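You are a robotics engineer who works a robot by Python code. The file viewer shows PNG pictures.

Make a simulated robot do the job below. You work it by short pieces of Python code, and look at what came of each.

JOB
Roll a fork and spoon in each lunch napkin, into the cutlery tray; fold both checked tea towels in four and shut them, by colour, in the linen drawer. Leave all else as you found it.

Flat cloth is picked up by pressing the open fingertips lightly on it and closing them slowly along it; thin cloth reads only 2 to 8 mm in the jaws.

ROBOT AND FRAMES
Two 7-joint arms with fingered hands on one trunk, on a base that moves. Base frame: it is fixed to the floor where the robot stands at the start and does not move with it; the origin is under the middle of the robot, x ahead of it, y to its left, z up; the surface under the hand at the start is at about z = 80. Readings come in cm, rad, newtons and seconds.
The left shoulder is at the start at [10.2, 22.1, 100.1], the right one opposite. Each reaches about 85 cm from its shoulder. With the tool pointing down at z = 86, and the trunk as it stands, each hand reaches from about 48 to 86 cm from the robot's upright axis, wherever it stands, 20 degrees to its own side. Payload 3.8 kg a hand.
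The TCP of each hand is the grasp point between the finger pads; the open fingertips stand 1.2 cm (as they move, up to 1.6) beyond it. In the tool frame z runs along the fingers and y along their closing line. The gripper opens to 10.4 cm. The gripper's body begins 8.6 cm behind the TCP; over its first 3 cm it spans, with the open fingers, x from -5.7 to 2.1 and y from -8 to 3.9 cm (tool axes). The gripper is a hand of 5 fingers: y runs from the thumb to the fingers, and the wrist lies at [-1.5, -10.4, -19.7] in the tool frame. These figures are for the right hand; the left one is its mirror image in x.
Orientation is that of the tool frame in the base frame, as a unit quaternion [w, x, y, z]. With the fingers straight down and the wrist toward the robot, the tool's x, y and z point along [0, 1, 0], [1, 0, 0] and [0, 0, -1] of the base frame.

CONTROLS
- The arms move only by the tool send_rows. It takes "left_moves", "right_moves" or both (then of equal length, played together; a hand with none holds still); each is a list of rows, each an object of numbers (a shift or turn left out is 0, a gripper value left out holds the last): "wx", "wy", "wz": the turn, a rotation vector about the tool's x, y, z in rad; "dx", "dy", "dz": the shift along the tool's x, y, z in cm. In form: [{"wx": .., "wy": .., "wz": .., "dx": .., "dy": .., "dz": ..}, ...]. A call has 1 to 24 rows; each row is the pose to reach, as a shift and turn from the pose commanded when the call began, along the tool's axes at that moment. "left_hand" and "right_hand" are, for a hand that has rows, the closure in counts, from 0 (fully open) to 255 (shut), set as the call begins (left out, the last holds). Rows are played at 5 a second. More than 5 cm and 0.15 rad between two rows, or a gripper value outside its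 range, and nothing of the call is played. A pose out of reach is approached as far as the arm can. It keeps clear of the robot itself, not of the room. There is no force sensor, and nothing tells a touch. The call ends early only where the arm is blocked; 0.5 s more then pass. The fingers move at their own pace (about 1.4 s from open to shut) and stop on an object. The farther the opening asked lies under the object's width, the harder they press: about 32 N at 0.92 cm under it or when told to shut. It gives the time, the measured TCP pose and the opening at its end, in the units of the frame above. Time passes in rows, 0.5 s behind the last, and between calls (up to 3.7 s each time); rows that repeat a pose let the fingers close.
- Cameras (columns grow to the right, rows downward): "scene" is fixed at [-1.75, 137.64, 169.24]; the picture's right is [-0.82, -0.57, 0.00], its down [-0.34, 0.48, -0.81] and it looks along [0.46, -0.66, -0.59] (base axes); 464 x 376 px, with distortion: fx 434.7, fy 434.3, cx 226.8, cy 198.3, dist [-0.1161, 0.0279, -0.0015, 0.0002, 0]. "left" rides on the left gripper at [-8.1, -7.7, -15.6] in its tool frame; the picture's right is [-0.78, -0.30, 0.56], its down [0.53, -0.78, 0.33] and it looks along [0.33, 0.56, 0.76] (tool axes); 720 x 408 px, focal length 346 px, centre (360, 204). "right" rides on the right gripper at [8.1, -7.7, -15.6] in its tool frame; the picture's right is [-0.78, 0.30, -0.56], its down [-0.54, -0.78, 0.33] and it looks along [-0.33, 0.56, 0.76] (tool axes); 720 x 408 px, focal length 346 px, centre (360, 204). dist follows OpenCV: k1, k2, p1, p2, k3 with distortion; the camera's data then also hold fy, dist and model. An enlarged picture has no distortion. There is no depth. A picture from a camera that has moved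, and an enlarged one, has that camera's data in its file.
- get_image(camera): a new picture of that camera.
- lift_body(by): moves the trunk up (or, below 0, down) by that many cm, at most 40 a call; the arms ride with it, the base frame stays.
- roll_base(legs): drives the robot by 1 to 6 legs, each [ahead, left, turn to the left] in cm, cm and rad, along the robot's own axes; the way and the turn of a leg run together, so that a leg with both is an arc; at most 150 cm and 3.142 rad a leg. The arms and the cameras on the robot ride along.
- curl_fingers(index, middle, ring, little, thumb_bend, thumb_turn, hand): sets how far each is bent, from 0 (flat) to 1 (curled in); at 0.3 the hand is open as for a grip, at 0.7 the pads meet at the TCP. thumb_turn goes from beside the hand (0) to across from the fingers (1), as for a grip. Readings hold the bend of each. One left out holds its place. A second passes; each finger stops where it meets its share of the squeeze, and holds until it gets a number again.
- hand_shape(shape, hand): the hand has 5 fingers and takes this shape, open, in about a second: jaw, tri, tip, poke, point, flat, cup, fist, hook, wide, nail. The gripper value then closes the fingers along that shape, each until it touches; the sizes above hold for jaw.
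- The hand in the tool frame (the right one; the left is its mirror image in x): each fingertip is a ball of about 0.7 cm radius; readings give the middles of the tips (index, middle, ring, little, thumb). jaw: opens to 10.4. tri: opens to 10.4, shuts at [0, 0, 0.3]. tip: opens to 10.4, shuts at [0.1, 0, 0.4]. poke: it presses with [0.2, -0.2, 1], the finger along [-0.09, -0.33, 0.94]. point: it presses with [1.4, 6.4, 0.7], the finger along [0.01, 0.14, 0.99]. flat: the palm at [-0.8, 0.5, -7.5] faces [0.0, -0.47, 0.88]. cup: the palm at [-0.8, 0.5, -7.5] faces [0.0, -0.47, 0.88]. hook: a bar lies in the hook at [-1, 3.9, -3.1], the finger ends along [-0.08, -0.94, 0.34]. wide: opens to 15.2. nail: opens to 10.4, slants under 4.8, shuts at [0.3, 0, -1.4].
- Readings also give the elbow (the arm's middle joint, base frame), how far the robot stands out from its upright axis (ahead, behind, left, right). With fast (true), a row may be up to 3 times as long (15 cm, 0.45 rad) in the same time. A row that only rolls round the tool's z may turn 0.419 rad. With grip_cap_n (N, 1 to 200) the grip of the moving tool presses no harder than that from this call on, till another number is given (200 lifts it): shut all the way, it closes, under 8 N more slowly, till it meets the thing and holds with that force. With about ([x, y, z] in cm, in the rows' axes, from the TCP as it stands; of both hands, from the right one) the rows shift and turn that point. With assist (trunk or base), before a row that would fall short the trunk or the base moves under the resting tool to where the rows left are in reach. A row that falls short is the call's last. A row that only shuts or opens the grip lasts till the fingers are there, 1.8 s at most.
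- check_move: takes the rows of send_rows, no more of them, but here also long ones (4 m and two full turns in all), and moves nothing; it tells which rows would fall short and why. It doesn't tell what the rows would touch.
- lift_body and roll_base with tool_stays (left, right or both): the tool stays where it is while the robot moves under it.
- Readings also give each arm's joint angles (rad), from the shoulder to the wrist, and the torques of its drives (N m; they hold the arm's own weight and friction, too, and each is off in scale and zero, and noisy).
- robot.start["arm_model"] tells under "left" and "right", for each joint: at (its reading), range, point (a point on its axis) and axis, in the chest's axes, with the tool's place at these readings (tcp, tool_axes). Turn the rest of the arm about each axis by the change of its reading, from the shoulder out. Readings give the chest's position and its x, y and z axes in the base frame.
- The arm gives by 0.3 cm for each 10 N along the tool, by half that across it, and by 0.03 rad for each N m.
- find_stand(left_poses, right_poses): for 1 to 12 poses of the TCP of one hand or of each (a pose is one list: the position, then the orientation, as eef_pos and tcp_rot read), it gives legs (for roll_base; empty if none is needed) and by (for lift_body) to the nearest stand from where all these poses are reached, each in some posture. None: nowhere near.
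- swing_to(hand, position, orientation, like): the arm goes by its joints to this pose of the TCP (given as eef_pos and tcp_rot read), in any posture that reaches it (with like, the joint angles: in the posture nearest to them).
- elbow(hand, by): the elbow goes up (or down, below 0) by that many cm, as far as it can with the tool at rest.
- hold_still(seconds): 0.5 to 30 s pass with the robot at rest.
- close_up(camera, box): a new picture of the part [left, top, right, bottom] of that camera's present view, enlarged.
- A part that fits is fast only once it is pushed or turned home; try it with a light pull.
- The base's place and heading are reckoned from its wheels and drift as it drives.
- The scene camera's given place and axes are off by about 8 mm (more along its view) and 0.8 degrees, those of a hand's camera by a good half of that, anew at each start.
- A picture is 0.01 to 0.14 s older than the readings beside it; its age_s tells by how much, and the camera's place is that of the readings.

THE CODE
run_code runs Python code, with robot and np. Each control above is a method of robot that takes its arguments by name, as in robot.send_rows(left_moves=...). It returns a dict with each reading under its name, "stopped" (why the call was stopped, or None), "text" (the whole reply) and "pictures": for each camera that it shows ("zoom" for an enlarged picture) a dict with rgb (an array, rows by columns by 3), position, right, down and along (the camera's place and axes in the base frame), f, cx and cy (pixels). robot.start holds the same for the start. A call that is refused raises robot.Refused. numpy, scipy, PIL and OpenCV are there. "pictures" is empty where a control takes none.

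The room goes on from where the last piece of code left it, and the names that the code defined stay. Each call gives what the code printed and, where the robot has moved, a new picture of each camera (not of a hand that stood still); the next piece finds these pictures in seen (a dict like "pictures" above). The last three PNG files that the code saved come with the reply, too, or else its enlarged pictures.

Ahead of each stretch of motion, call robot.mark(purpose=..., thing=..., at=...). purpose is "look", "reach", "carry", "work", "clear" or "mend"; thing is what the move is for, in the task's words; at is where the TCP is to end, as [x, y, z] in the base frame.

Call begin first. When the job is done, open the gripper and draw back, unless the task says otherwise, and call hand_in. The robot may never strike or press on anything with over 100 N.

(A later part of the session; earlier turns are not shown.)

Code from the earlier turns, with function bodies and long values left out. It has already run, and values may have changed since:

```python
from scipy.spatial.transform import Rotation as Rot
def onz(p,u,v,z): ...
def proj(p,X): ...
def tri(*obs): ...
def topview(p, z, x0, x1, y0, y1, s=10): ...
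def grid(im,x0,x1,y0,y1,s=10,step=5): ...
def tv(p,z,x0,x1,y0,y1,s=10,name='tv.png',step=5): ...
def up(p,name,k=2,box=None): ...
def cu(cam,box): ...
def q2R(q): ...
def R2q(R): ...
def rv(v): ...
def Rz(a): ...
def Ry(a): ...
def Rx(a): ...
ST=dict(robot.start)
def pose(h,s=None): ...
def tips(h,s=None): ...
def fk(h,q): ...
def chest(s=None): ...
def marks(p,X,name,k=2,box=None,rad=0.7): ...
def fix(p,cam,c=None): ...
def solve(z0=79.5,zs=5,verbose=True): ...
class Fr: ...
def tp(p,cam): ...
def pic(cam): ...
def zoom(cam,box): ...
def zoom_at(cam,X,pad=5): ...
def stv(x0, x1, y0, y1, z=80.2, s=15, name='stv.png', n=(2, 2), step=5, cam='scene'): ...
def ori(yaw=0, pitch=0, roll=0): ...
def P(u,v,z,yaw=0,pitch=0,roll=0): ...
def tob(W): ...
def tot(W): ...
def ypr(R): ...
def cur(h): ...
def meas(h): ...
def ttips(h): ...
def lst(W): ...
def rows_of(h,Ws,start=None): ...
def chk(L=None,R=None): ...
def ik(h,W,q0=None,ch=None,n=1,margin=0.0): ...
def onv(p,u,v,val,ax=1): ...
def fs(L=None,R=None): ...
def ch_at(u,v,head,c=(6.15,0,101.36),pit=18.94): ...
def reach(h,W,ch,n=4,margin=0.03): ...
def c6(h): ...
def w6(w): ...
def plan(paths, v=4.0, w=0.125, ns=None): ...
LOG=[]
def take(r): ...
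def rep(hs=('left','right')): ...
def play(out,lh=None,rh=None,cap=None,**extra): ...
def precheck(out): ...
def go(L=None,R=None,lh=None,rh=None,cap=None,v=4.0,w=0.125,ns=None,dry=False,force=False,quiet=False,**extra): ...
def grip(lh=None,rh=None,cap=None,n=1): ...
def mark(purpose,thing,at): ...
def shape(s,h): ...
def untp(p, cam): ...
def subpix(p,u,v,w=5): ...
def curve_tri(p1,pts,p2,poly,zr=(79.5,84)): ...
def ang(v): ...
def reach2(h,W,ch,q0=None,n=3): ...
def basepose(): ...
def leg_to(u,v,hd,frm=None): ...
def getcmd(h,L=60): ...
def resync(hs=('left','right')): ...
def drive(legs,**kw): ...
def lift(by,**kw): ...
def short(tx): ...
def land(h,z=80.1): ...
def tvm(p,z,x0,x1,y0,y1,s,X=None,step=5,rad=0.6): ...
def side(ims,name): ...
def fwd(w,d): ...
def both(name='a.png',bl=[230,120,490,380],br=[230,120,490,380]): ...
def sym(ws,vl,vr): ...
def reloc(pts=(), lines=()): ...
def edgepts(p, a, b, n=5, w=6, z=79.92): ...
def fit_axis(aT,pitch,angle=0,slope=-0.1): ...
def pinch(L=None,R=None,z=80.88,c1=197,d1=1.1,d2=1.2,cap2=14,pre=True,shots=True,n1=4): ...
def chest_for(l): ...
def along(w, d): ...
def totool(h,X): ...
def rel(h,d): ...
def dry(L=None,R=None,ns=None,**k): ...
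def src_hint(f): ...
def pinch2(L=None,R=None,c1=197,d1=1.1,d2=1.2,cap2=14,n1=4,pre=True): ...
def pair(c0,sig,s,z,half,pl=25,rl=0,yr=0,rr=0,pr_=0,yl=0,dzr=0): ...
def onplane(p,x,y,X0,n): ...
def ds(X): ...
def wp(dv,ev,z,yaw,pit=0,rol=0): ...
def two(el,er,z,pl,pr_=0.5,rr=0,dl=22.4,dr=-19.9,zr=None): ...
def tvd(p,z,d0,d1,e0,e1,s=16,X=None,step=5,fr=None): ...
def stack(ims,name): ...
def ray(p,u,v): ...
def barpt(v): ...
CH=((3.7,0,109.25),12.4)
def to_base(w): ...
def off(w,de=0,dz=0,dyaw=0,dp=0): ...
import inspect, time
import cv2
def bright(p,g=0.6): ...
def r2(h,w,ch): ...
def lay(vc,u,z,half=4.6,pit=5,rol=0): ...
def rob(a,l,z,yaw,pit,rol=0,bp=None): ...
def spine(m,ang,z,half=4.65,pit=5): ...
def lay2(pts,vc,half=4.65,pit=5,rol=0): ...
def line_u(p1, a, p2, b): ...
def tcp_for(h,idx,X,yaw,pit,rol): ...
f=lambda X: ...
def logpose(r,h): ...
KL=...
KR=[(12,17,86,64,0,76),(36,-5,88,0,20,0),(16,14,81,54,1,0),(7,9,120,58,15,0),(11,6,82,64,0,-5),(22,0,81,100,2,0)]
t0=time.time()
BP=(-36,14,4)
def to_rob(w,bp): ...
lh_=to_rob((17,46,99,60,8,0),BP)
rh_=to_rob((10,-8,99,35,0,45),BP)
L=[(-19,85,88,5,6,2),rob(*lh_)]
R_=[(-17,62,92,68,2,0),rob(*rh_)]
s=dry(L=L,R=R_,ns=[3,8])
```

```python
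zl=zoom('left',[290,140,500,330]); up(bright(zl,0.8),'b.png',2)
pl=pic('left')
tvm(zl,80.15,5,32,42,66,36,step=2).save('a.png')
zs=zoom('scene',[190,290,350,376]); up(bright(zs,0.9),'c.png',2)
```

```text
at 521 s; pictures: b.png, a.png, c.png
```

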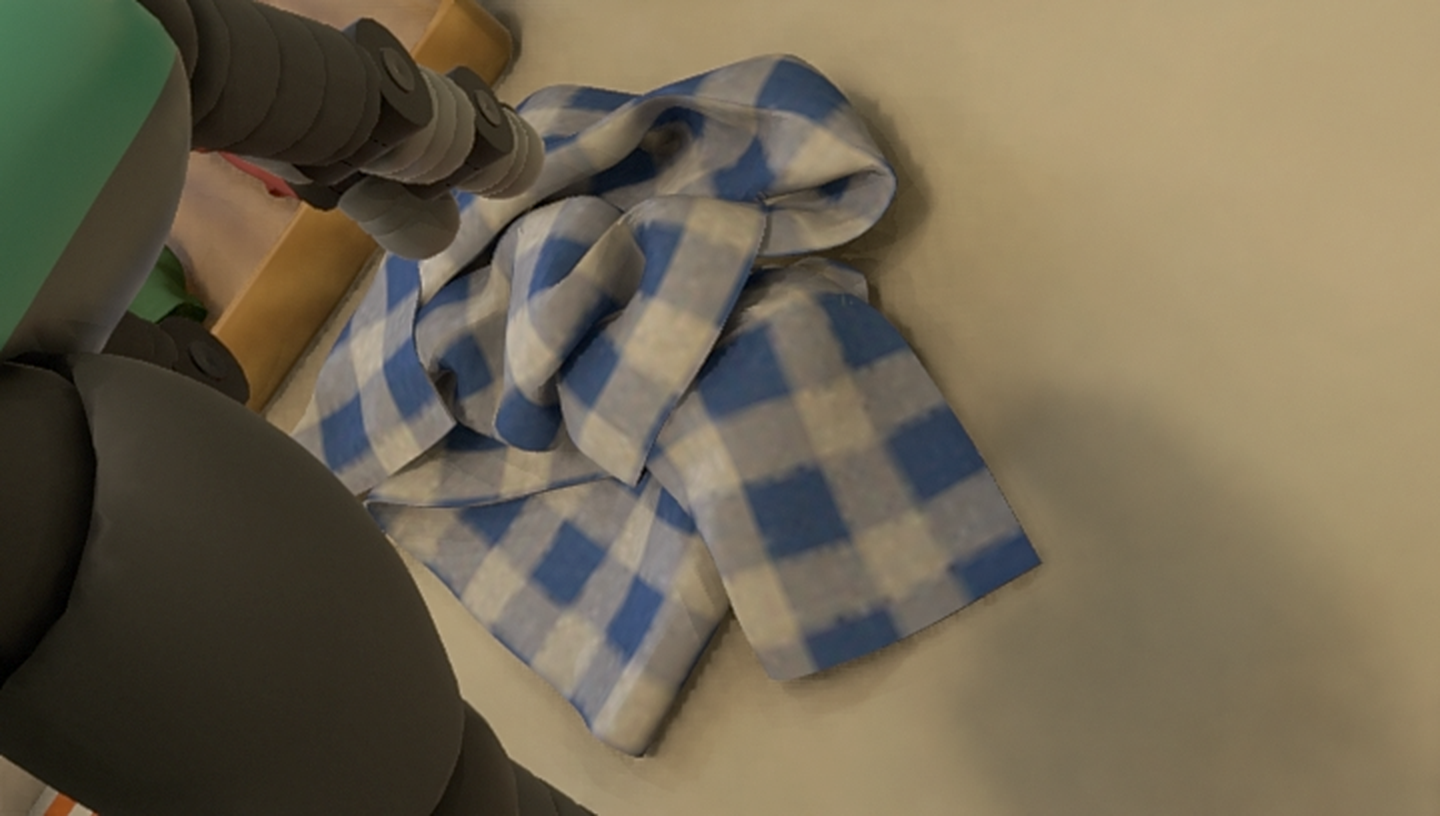

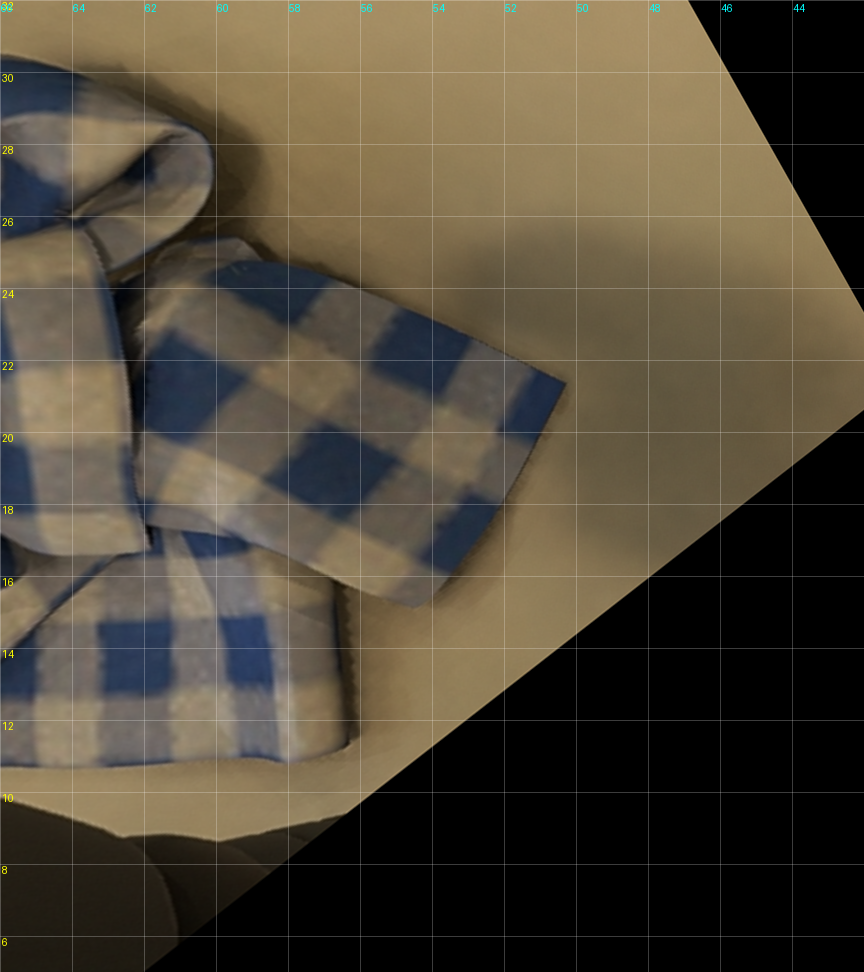

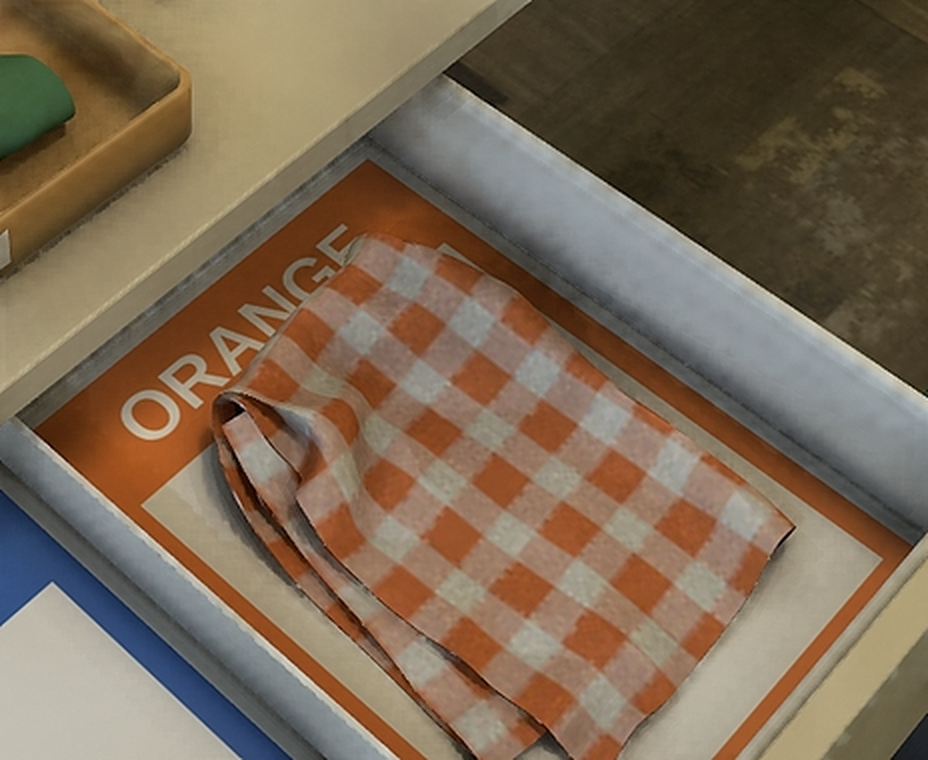

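```python
gl=(20.6,52.7,80.85,65,0.5,0)
L=[(19.8,51.5,88,64,3,0),gl[:2]+(82.6,)+gl[3:]]
s=dry(L=L+[gl],ns=[4,3,1]); print(s)
if 'every row' in s:
    go(L=L,lh=160,cap=14,ns=[4,3])
    zl=zoom('left',[260,170,540,380]); marks(bright(zl,0.8),land('left')[[0,1,-1]],'b.png',2,rad=0.7)
```

```text
8 rows every row is in reach
left at [20.61 52.68 82.69] [64.7  0.6 -0. ] err [ 0.01 -0.02  0.09] w 3.57 tipz [82.3  82.38 88.31 88.86 82.33] elbow [-14.  60. 104.]
at 525 s; pictures: scene, left, b.png
```

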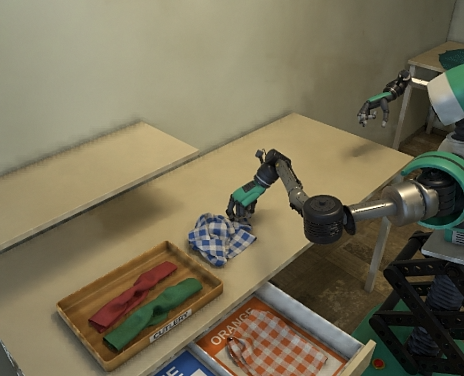

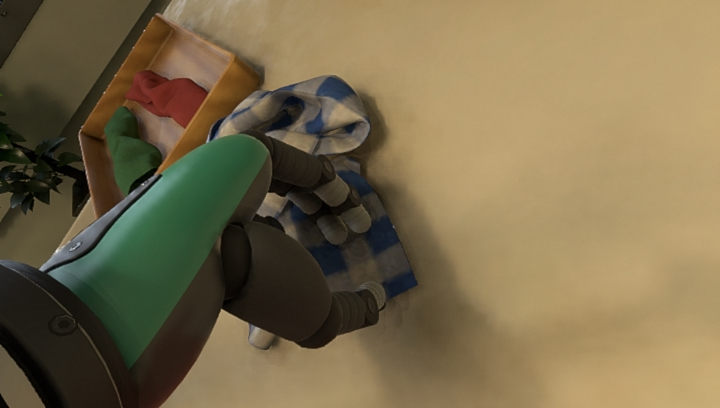

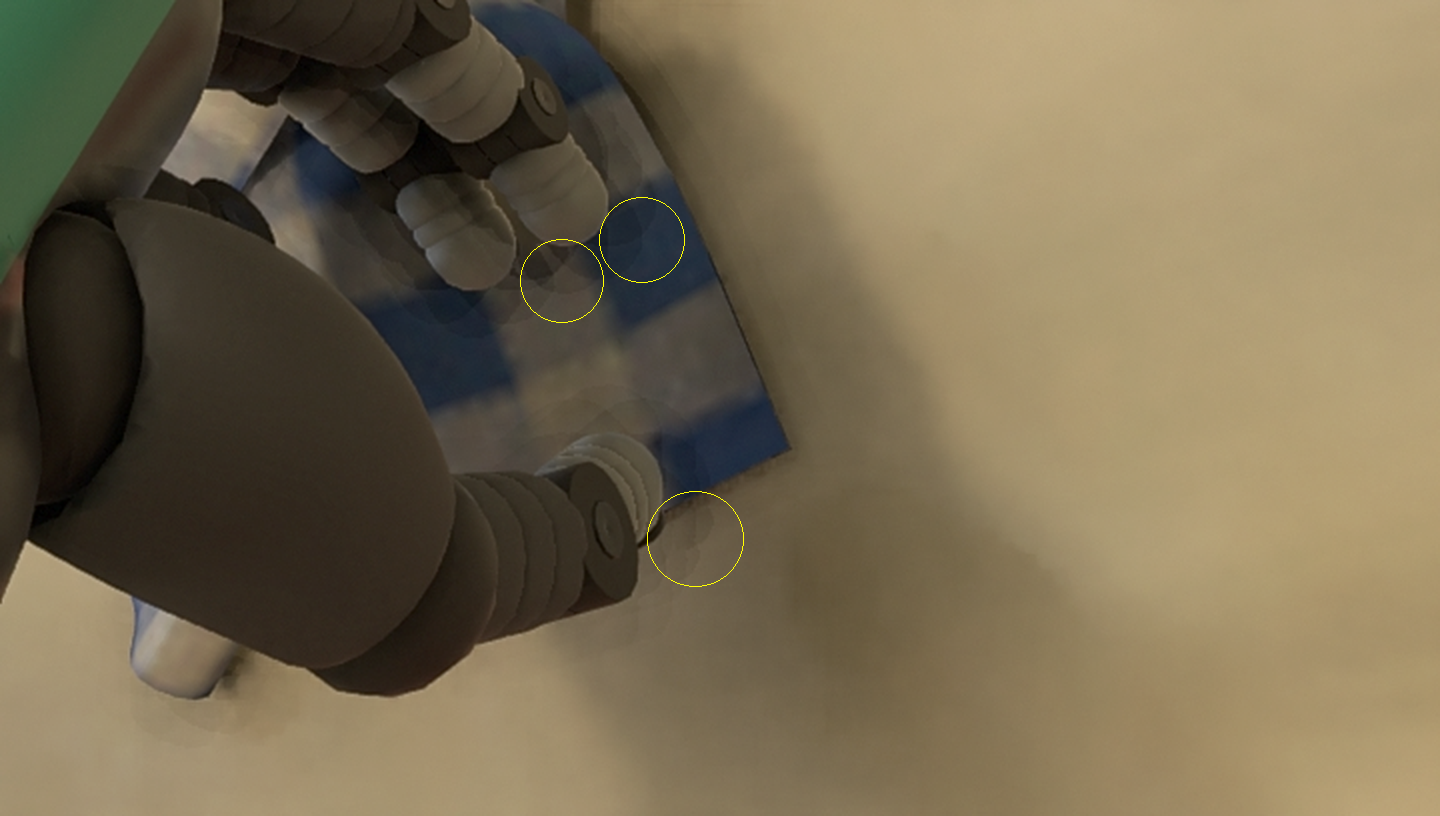

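```python
gl=(20.52,52.52,80.85,65,0.5,0)
pinch2(L=gl,c1=200,d1=1.0,d2=1.1)
zl=zoom('left',[260,170,540,380]); up(bright(zl,0.8),'b.png',1.5)
```

```text
left at [20.52 52.49 81.2 ] [64.6  0.7 -0.3] err [-0.   -0.03  0.35] w 3.74 tipz [80.89 80.77 86.69 87.28 80.9 ] elbow [-14.  60. 104.]
left at [20.89 53.53 81.25] [64.7  0.8 -0.2] err [-0.09  0.01  0.4 ] w 0.91 tipz [81.   80.93 87.85 88.25 81.21] elbow [-13.  60. 105.]
[[-0.84, 0.98, 0.27], [0.87, 0.86, 0.33], [2.49, -0.53, -6.62], [3.79, -0.57, -7.02], [-0.1, -0.49, 0.03]]
at 529 s; pictures: scene, left, b.png
```

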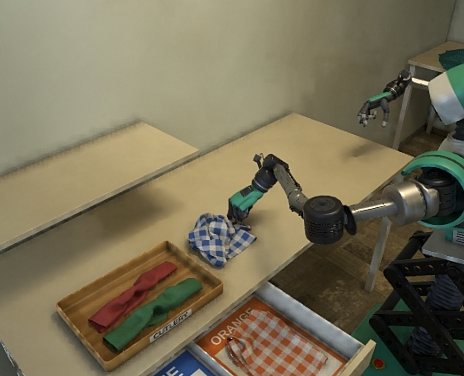

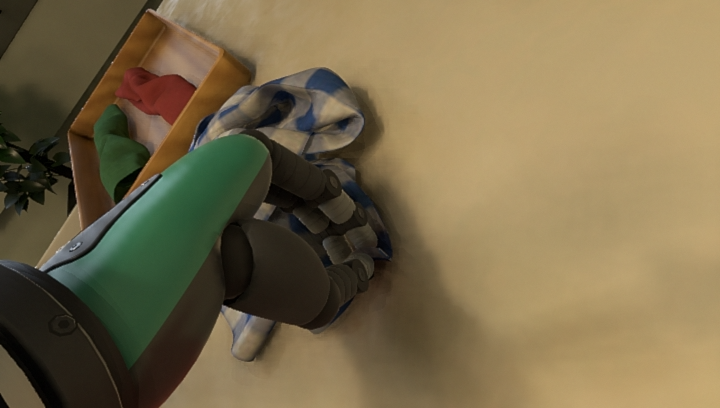

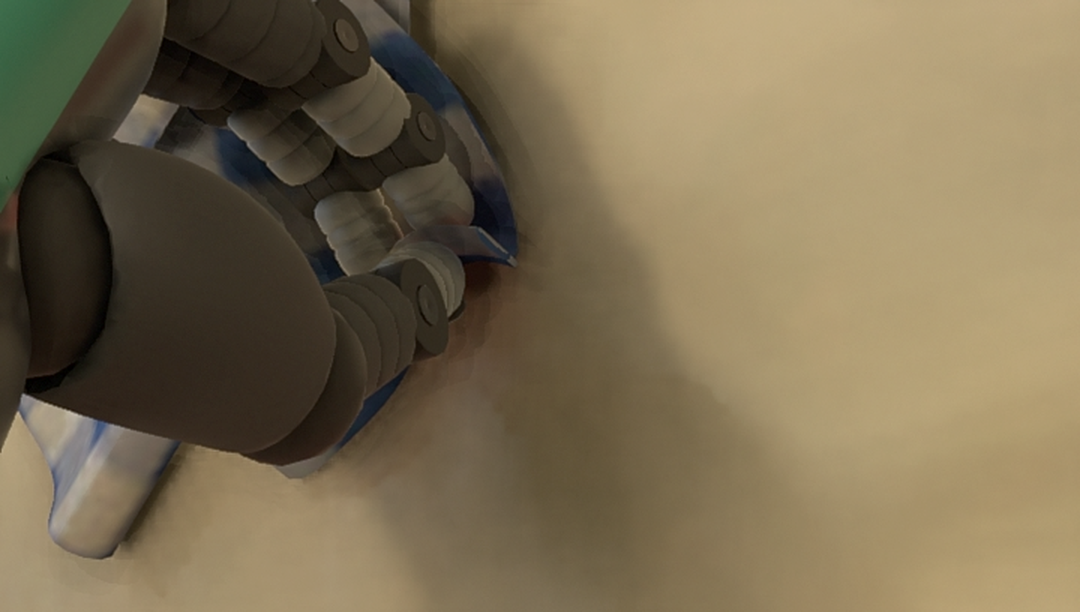

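```python
L=[(20.8,52.8,85,65,1,0),(19,46,100,58,8,0),(16,37,121,48,20,-4),(13,28,143,36,36,-8)]
s=dry(L=L,ns=[2,4,6,6]); print(s)
if 'every row' in s:
    mark('work','blue tea towel',L[-1][:3])
    t0=time.time(); go(L=L,ns=[2,4,6,6]); print(time.time()-t0)
    zs=zoom('scene',[180,0,380,230]); up(bright(zs,0.9),'c.png',2)
```

```text
18 rows every row is in reach
left at [ 13.09  27.9  142.99] [35.9 35.6 -8.1] err [ 0.09 -0.1  -0.01] w 0.62 tipz [143.44 143.07 147.72 147.92 142.64] elbow [-17.  44. 133.]
34.62947058677673
at 533 s; pictures: scene, left, c.png
```

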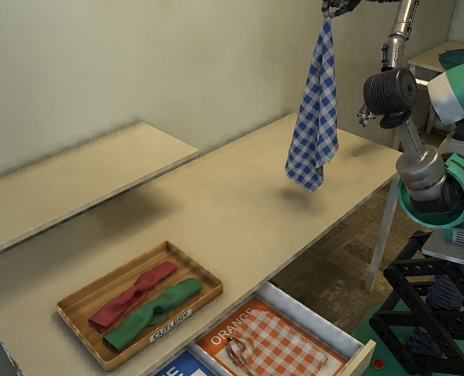

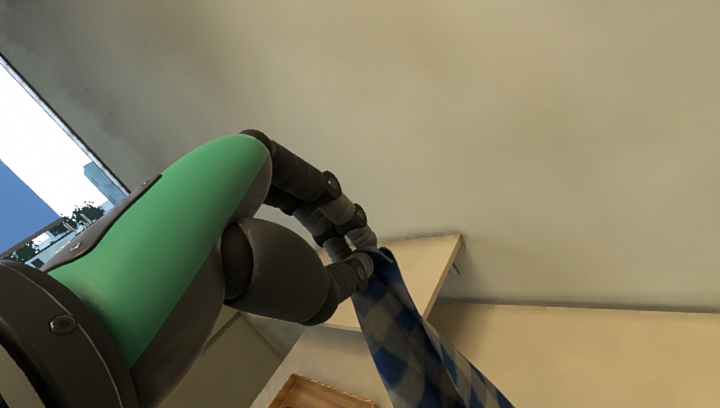

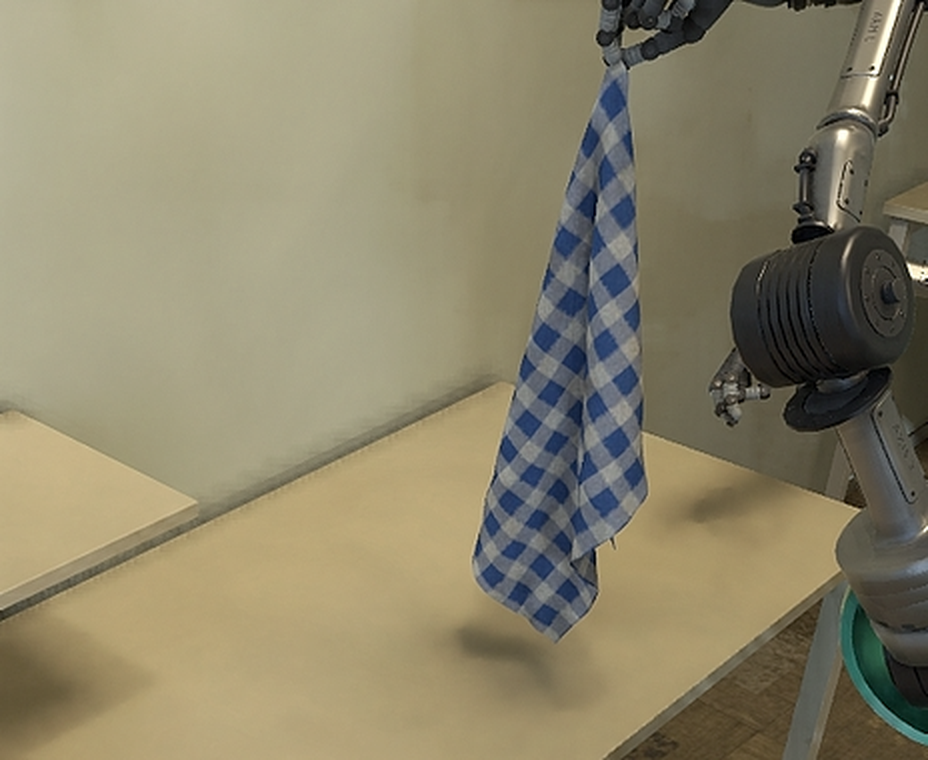

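```python
pr=pic('right'); up(bright(pr,0.8),'a.png',2)
zs=zoom('scene',[270,120,360,205]); up(bright(zs,0.8),'c.png',2)
```

```text
at 538 s; pictures: a.png, c.png
```

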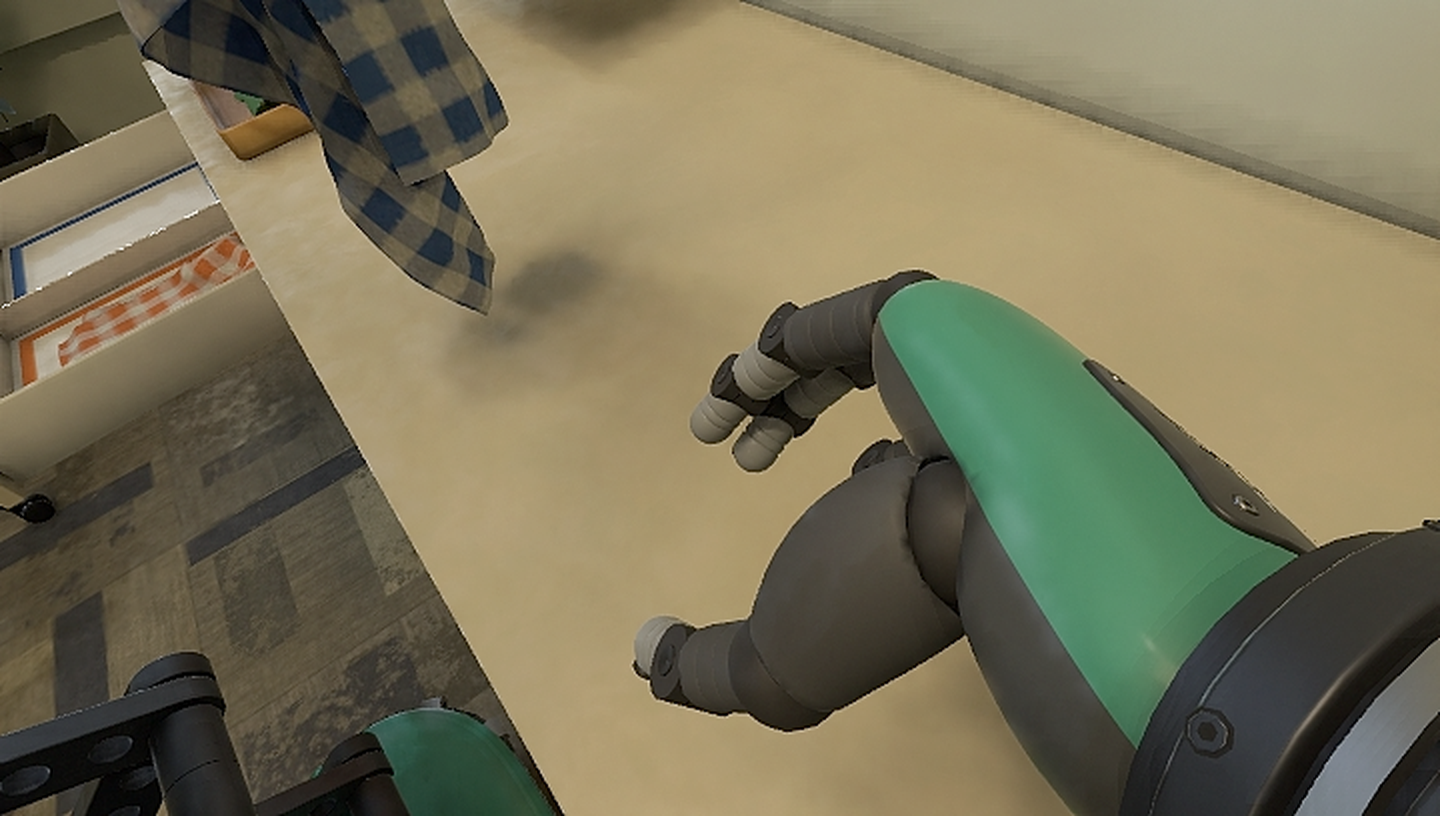

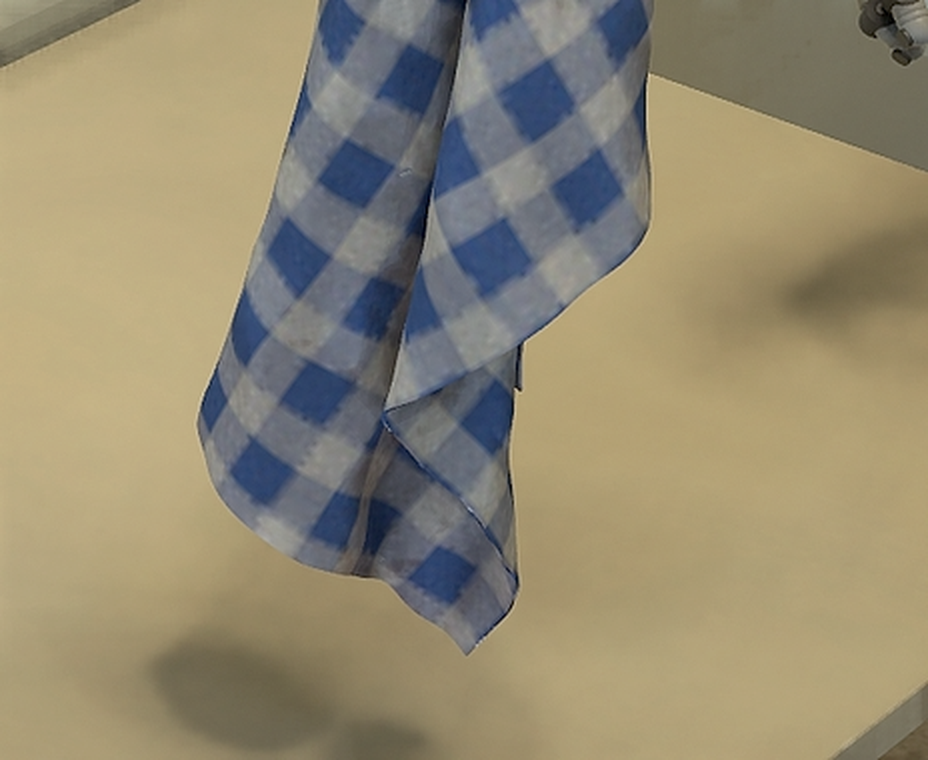

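```python
zr=zoom('right',[50,0,290,170]); up(bright(zr,0.7),'a.png',2)
pl=pic('left'); up(bright(pl,0.7),'b.png',1.5)
for nm,a,b in (('C',(487,313),(469,656)),('B',(408,184),(520,391)),('bend',(494,260),(385,578))):
    print(nm,tri((pr,a[0]/2,a[1]/2),(zs,b[0]/2,b[1]/2)))
print(proj(zs,ttips('right'))*2)
```

```text
C (array([11.94, 25.47, 83.95]), [0.62, 0.62])
B (array([11.77, 24.39, 95.51]), [0.46, 0.46])
bend (array([14.77, 26.98, 86.72]), [0.19, 0.19])
[[ 896.51   30.95]
 [ 886.65   43.89]
 [ 987.56  -67.78]
 [ 983.1   -72.72]
 [1058.67   47.74]]
at 540 s; pictures: a.png, b.png
```

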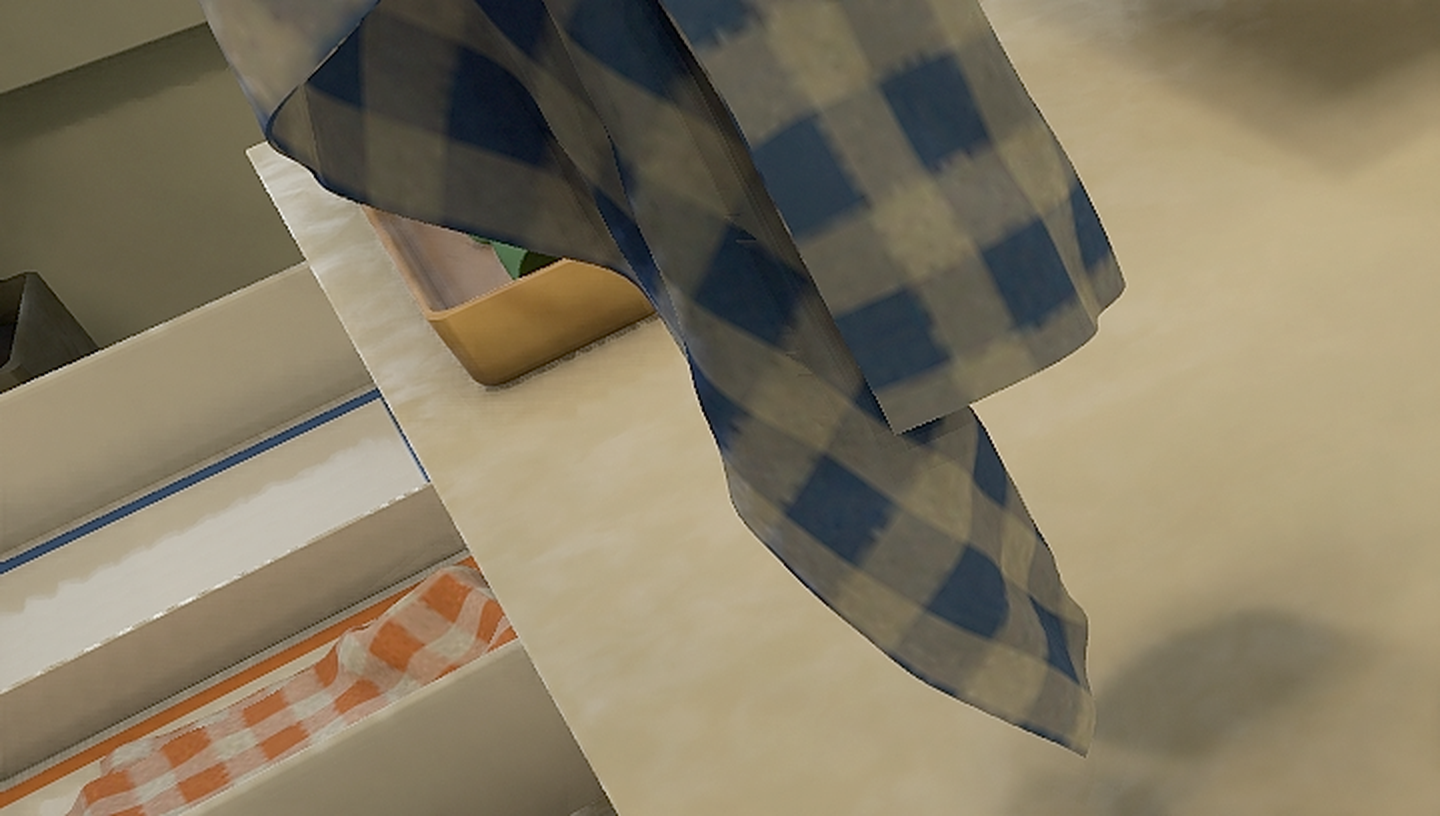

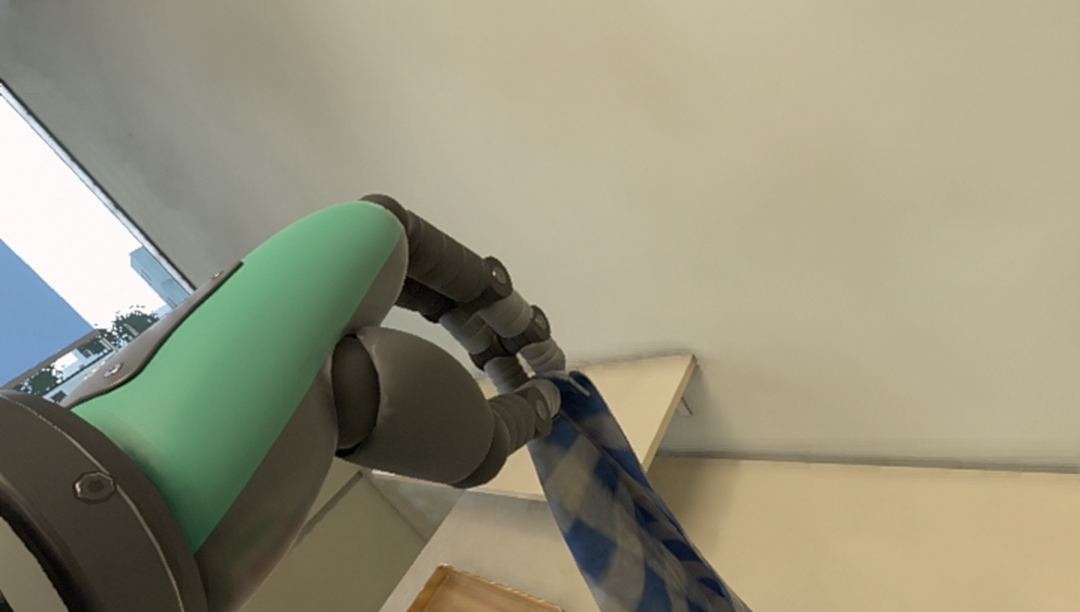

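```python
def pnp(p,obj,img,k=2.):
    K=np.array([[p['f'],0,p['cx']],[0,p['f'],p['cy']],[0,0,1.]])
    obj=np.array([list(o)+[0] for o in obj],float); img=np.array(img,float)/k
    n,rv,tv_,er=cv2.solvePnPGeneric(obj,img,K,None,flags=cv2.SOLVEPNP_IPPE)
    Rc=np.array([p['right'],p['down'],p['along']]).T; out=[]
    for r,t,e_ in zip(rv,tv_,er):
        Rm=Rc@cv2.Rodrigues(r)[0]; o=np.array(p['position'])+Rc@t.ravel()
        print('origin',o.round(1),'x',Rm[:,0].round(2),'y',Rm[:,1].round(2),'n',Rm[:,2].round(2),'err',round(float(e_[0]),2)); out.append((o,Rm))
    return out
a_,b_=2.15,2.02
obj=[];img=[]
for (i,j),q in {(0,0):(875,392),(0,1):(948,362),(1,1):(912,285),(1,0):(832,318),(0,2):(1015,330),(0,3):(1075,298),(1,3):(1040,215),(1,2):(980,245),(2,0):(793,240),(2,1):(868,205),(3,1):(825,115),(3,0):(750,150),(2,2):(925,178),(2,3):(988,148),(3,3):(952,55),(3,2):(880,85)}.items():
    obj.append((1.25+i*a_,j*b_)); img.append(q)
fl=pnp(zr,obj,img)
obj=[(0,0),(0,b_),(a_,b_),(a_,0),(-2*a_,0),(-2*a_,b_),(-a_,b_),(-a_,0)]
img=[(840,565),(895,500),(830,452),(785,515),(985,640),(1010,580),(965,540),(925,612)]
pnp(zr,obj,img)
obj=[(0,0),(0,b_),(a_,b_),(a_,0)]
pnp(zr,obj,[(762,348),(815,280),(738,220),(697,298)]);
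```

```text
origin [13.3 29.8 92.9] x [0.07 0.54 0.84] y [ 0.92 -0.37  0.16] n [ 0.39  0.76 -0.52] err 2.46
origin [13.4 30.1 92.8] x [0.01 0.17 0.99] y [ 1.    0.09 -0.02] n [-0.09  0.98 -0.17] err 2.54
origin [10.  24.9 93. ] x [-0.4  -0.08  0.91] y [0.89 0.22 0.41] n [-0.23  0.97 -0.02] err 2.68
origin [10.  25.9 92.6] x [-0.33  0.86  0.38] y [0.88 0.13 0.46] n [ 0.35  0.49 -0.8 ] err 3.17
origin [10.9 25.1 98.5] x [-0.27  0.84  0.46] y [0.88 0.02 0.48] n [ 0.4   0.54 -0.74] err 1.34
origin [11.  26.1 98.1] x [-0.36 -0.26  0.89] y [0.89 0.19 0.41] n [-0.28  0.95  0.16] err 1.41
at 540 s; pictures: none, as the robot has not moved
```

```python
ch=ch_at(*basepose(),*CH); t0=time.time()
for v_ in (8,24):
    for rol in (65,90):
        print('R v',v_,'roll',rol,[(yaw,round(r2('right',(13.5,v_,97,yaw,0,rol),ch),1)) for yaw in (-30,-50,-70)])
for v_ in (14,28,40):
    print('L v',v_,[(yaw,pit,rol,round(r2('left',(13,v_,142,yaw,pit,rol),ch),1)) for yaw,pit,rol in ((36,36,-8),(60,25,-30),(80,10,-45))])
print(time.time()-t0)
```

```text
R v 8 roll 65 [(-30, 3.8), (-50, 3.3), (-70, 0.0)]
R v 8 roll 90 [(-30, 1.4), (-50, 1.4), (-70, 0.0)]
R v 24 roll 65 [(-30, 0.0), (-50, 0.0), (-70, 0.0)]
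R v 24 roll 90 [(-30, 0.0), (-50, 0.0), (-70, 0.0)]
L v 14 [(36, 36, -8, 0.0), (60, 25, -30, 0.0), (80, 10, -45, 1.3)]
L v 28 [(36, 36, -8, 0.0), (60, 25, -30, 0.0), (80, 10, -45, 0.7)]
L v 40 [(36, 36, -8, 0.0), (60, 25, -30, 0.0), (80, 10, -45, 0.0)]
12.26863431930542
at 540 s; pictures: none, as the robot has not moved
```

```python
for yaw,rol in ((-50,90),(-65,90),(-65,75),(-78,85)):
    g=(13.5,24,97.5,yaw,0,rol); pre=along(g,-9)
    s=dry(R=[(5,5,99,-10,0,68),pre,g],ns=[8,8,3]); print(yaw,rol,np.round(pre,1),s[:260])
```

```text
-50 90 [  6.6  18.2  97.5 -50.    0.   90. ] 19 rows right hand would fall short: row 6, 7, 8, 9, 10, 11, 12, 13, 14, 15, 16, 17, 18, 19 (row 6: joint 4 at its end (1 is at the shoulder); short by 0.7 cm and 0.052 rad; another posture of the arm reaches the last pose; with assist the robot looks for a pl
-65 90 [  5.3  20.2  97.5 -65.    0.   90. ] 21 rows right hand would fall short: row 6, 7, 8, 9, 10, 11, 12, 13, 14, 15, 16, 17, 18, 19, 20, 21 (row 6: joint 4 at its end (1 is at the shoulder); short by 0.4 cm and 0.017 rad; another posture of the arm reaches the last pose; with assist the robot looks 
-65 75 [  5.6  20.3  99.8 -65.    0.   75. ] 21 rows right hand would fall short: row 6, 7, 8, 9, 10, 11, 12, 13, 14, 15, 16, 17, 18, 19, 20, 21 (row 6: joint 4 at its end (1 is at the shoulder); short by 0.3 cm and 0.017 rad; another posture of the arm reaches the last pose; with assist the robot looks 
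-78 85 [  4.7  22.1  98.3 -78.    0.   85. ] 23 rows right hand would fall short: row 7, 8, 9, 10, 11, 12, 13, 14, 15, 16, 17, 18, 19, 20, 21, 22, 23 (row 7: joint 4 at its end (1 is at the shoulder); short by 2.1 cm and 0.14 rad; another posture of the arm reaches the last pose; with assist the robot lo
at 540 s; pictures: scene
```

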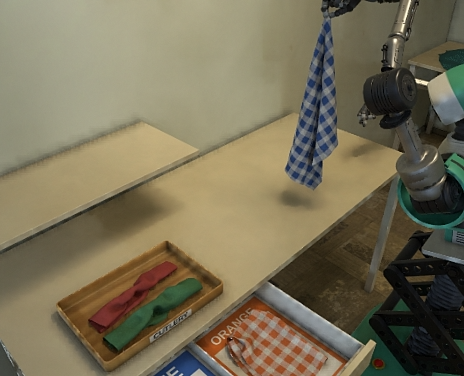

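```python
for (cu_,cv_),(ly,lp,lr) in (((26,26),(44,40,-18)),((26,16),(40,40,-22)),((31,24),(44,42,-18))):
    wl=(cu_,cv_,142,ly,lp,lr)
    print((cu_,cv_),'L',dry(L=[wl])[:140])
    for yaw,rol in ((-45,90),(-60,85)):
        g=(cu_+0.5,cv_-4,96.5,yaw,0,rol); pre=along(g,-9)
        s=dry(R=[(16,0,99,-10,0,68),pre,g],ns=[8,8,3]); print('   ',yaw,rol,np.round(pre,1),s[:200])
```

```text
(26, 26) L 4 rows every row is in reach
    -45 90 [ 20.1  15.6  96.5 -45.    0.   90. ] 19 rows every row is in reach
    -60 85 [ 18.7  17.5  97.3 -60.    0.   85. ] 20 rows right hand would fall short: row 12 (row 12: joint 4, 7 at its end (1 is at the shoulder); short by 1.9 cm and 0.122 rad; another posture of the arm reaches the last pose; with assist the robo
(26, 16) L 5 rows every row is in reach
    -45 90 [ 20.1   5.6  96.5 -45.    0.   90. ] 19 rows every row is in reach
    -60 85 [ 18.7   7.5  97.3 -60.    0.   85. ] 20 rows right hand would fall short: row 12, 13, 14, 15, 16 (row 12: joint 4 at its end (1 is at the shoulder); short by 0.8 cm and 0.122 rad; another posture of the arm reaches the last pose; with as
(31, 24) L 5 rows every row is in reach
    -45 90 [ 25.1  13.6  96.5 -45.    0.   90. ] 19 rows every row is in reach
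    -60 85 [ 23.7  15.5  97.3 -60.    0.   85. ] 20 rows every row is in reach
at 540 s; pictures: scene
```

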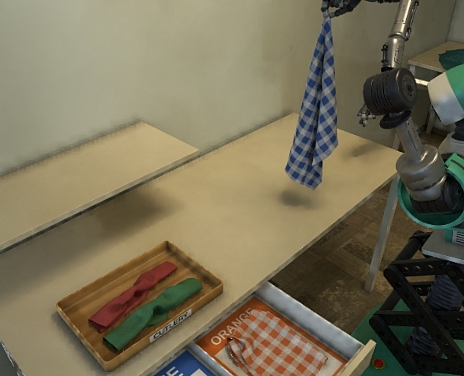

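```python
wl=(31,24,142.5,50,40,-24)
g=(31.5,20,97,-52,0,87); pre=along(g,-13)
L=[(20,26.5,143,42,38,-15),wl]; R_=[(15,-1,99,-10,0,68),pre]
s=dry(L=L,R=R_,ns=[8,9]); print(s,np.round(pre,1))
if 'every row' in s:
    mark('reach','blue tea towel',g[:3])
    t0=time.time(); go(L=L,R=R_,ns=[8,9],rh=150); print(time.time()-t0)
```

```text
17 rows every row is in reach [ 21.3  12.   97.7 -52.    0.   87. ]
left at [ 30.96  24.   142.62] [ 50.1  40.1 -23.9] err [-0.04  0.    0.12] w 0.62 tipz [143.32 142.61 146.14 146.04 142.25] elbow [-10.  30. 129.]
right at [21.23 11.89 97.71] [-51.9  -0.3  86.9] err [-0.04 -0.12  0.03] w 4.37 tipz [98.64 96.78 95.53 94.45 97.73] elbow [ -7. -24.  93.]
24.987577438354492
at 545 s; pictures: scene, right, left
```

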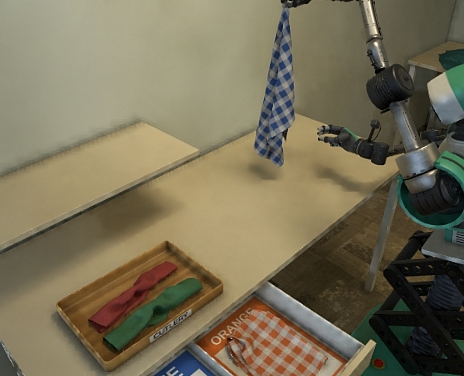

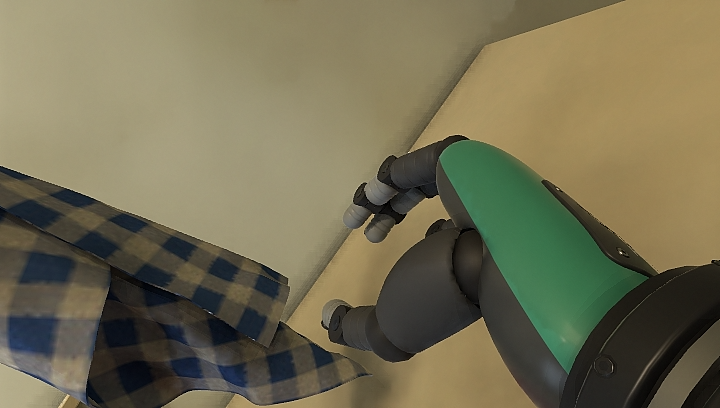

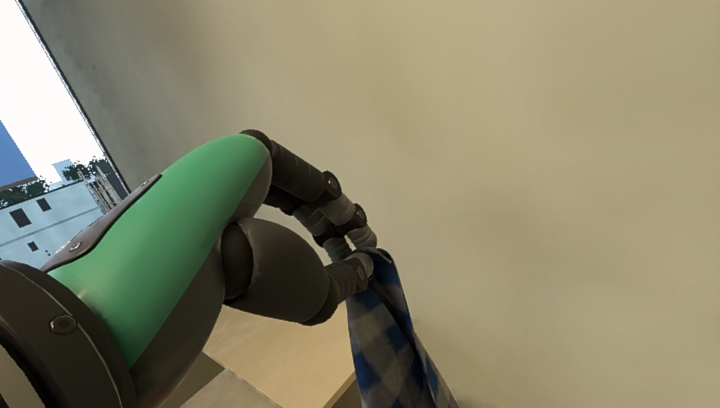

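```python
def upright(p,X,W=900,H=1000,f=1500,marks_=None):
    c=np.array(p['position']); a=np.array(X)-c; a/=np.linalg.norm(a)
    r=np.cross(a,[0,0,1.]); r/=np.linalg.norm(r); dn=np.cross(a,r)
    xs,ys=np.meshgrid((np.arange(W)-W/2)/f,(np.arange(H)-H/2)/f)
    D=a+xs[...,None]*r+ys[...,None]*dn
    z=D@np.array(p['along']); mx=(D@np.array(p['right']))/z*p['f']+p['cx']; my=(D@np.array(p['down']))/z*p['f']+p['cy']
    im=cv2.remap(p['rgb'],mx.astype(np.float32),my.astype(np.float32),cv2.INTER_CUBIC)
    return dict(rgb=im,position=c,right=r,down=dn,along=a,f=f,cx=W/2,cy=H/2)
zr=zoom('right',[40,170,420,408]); ur=upright(zr,[31,22,97],f=1200); up(bright(ur,0.6),'a.png',1)
zs=zoom('scene',[235,95,325,180]); up(bright(zs,0.8),'c.png',2)
print(zr['position'])
```

```text
[  4.07   8.49 106.67]
at 549 s; pictures: a.png, c.png
```

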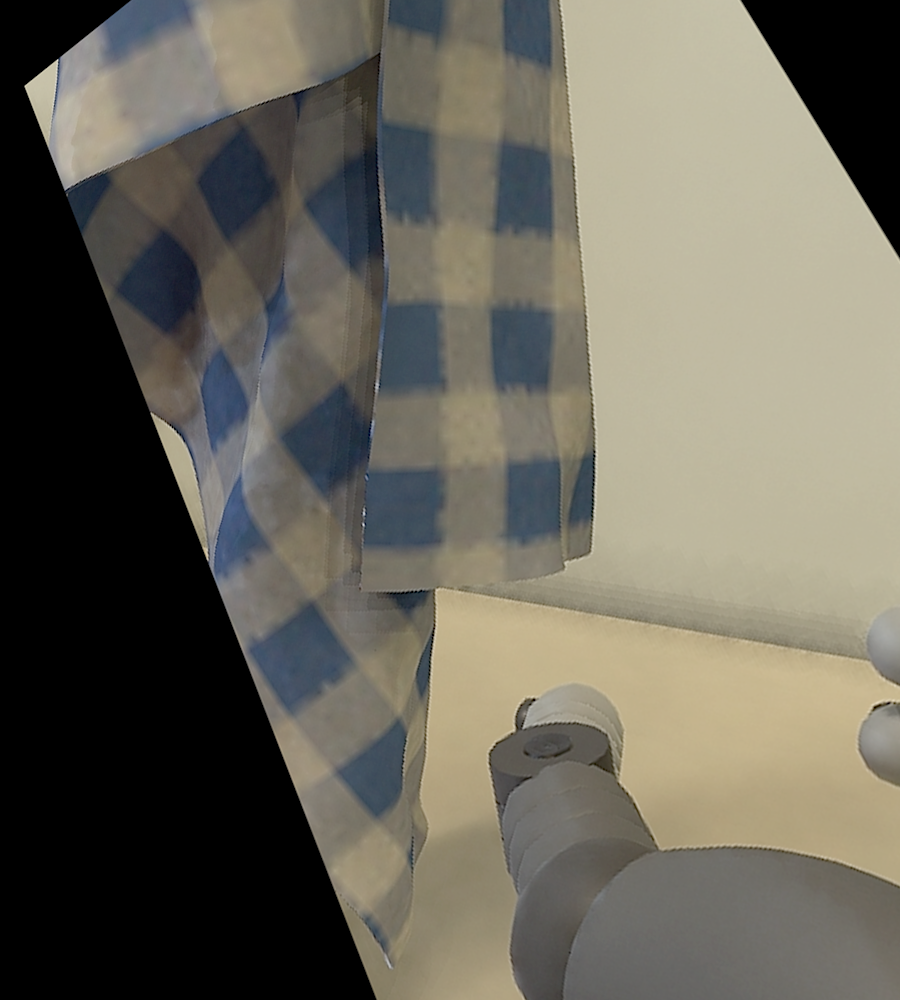

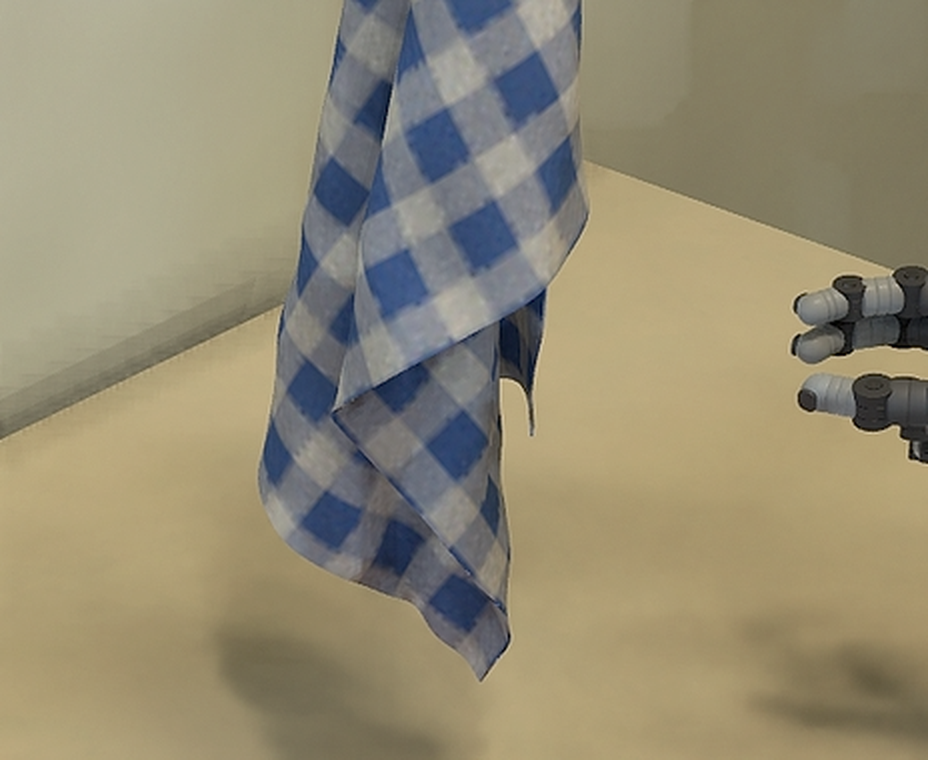

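```python
print(proj(zs,ttips('right'))*2, ttips('right'))
pt=proj(zs,ttips('right'))*2
obs=np.array([[815,305],[815,346],[820,395]]); dpx=(obs-pt[[0,1,4]]).mean(0); print(dpx)
def tr(a,b): 
    r=tri((ur,a[0],a[1]),(zs,(b[0]-dpx[0])/2,(b[1]-dpx[1])/2)); return np.round(r[0],1),r[1]
print('B',tr((361,591),(533,437)))
print('C',tr((392,967),(483,681)))
print('short edge 4cm',tr((505,580),(523,385)))
print('short edge 6cm',tr((563,568),(500,377)))
print('near fold bottom',tr((68,190),(587,218)))
print('C fold',tr((212,575),(510,612)))
```

```text
[[801.75 309.84]
 [800.14 352.26]
 [949.37 426.28]
 [964.56 451.42]
 [812.92 395.1 ]] [[23.38  9.86 98.64]
 [23.21  9.86 96.78]
 [16.37  8.98 95.53]
 [15.75  8.55 94.45]
 [19.62 14.27 97.73]]
[11.73 -3.73]
B (array([27.5, 22.6, 95.7]), [0.17, 0.17])
C (array([28.9, 22.7, 83.7]), [0.19, 0.19])
short edge 4cm (array([30.2, 19.9, 95.8]), [0.42, 0.42])
short edge 6cm (array([32. , 19.1, 95.4]), [0.22, 0.22])
near fold bottom (array([ 23.2,  26.1, 106.5]), [1.37, 1.37])
C fold (array([25.6, 27.3, 93.4]), [2.52, 2.52])
at 549 s; pictures: none, as the robot has not moved
```

```python
def Rm_(w):
    W=P(*w); M=W[1] if isinstance(W,tuple) else W[:3,:3]
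    return M.as_matrix() if hasattr(M,'as_matrix') else M
def twist(w):
    M=Rm_(w)@Rm_((0,0,0,0,0,0)).T
    q=Rot.from_matrix(M).as_quat(); return np.degrees(2*np.arctan2(q[2],q[3]))
print(twist((0,0,0,36,36,-8)),twist((0,0,0,50,40,-24)))
for yaw,pit,rol in ((65,35,-35),(80,25,-45),(95,15,-50),(110,5,-55),(125,0,-55),(100,25,-55)):
    for pos in ((31,24,142),(29,30,141)):
        w=pos+(yaw,pit,rol); print(w,round(twist(w)),dry(L=[w])[:150])
print(ST['left_joint angles'],ST['right_joint angles'])
```

```text
33.39685907077136 41.152332343473574
(31, 24, 142, 65, 35, -35) 54 2 rows every row is in reach
(29, 30, 141, 65, 35, -35) 54 2 rows every row is in reach
(31, 24, 142, 80, 25, -45) 70 5 rows left hand would fall short: row 2, 3, 4, 5 (row 2: the arm is stretched; short by 0.1 cm and 0.07 rad; the last pose is in reach with the trunk
(29, 30, 141, 80, 25, -45) 70 5 rows every row is in reach
(31, 24, 142, 95, 15, -50) 88 8 rows left hand would fall short: row 2, 3, 4, 5, 6, 7, 8 (row 2: the arm is stretched; short by 0.1 cm and 0.087 rad; the last pose is in reach with
(29, 30, 141, 95, 15, -50) 88 8 rows left hand would fall short: row 3, 4, 5, 6, 7, 8 (row 3: the arm is stretched; short by 0.9 cm and 0.122 rad; the last pose is in reach with th
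(31, 24, 142, 110, 5, -55) 107 10 rows left hand would fall short: row 2, 3, 4, 5, 6, 7, 8, 9, 10 (row 2: the arm is stretched; short by 0.2 cm and 0.087 rad; no clear posture reach
(29, 30, 141, 110, 5, -55) 107 10 rows left hand would fall short: row 2, 3, 4, 5, 6, 7, 8, 9, 10 (row 2: the arm is stretched; short by 0.3 cm and 0.07 rad; the last pose is in rea
(31, 24, 142, 125, 0, -55) 125 13 rows left hand would fall short: row 2, 3, 4, 5, 6, 7, 8, 9, 10, 11, 12, 13 (row 2: the arm is stretched; short by 0.2 cm and 0.087 rad; no clear p
(29, 30, 141, 125, 0, -55) 125 13 rows left hand would fall short: row 2, 3, 4, 5, 6, 7, 8, 9, 10, 11, 12, 13 (row 2: the arm is stretched; short by 0.3 cm and 0.07 rad; no clear po
(31, 24, 142, 100, 25, -55) 87 7 rows left hand would fall short: row 2, 3, 4, 5, 6, 7 (row 2: the arm is stretched; short by 0.1 cm and 0.07 rad; the last pose is in reach with the
(29, 30, 141, 100, 25, -55) 87 7 rows every row is in reach
[2.604, -0.154, -1.621, 0.469, 0.922, -1.415, 1.223] [1.031, 0.737, -1.227, 2.257, -0.478, -1.447, 2.929]
at 553 s; pictures: scene
```

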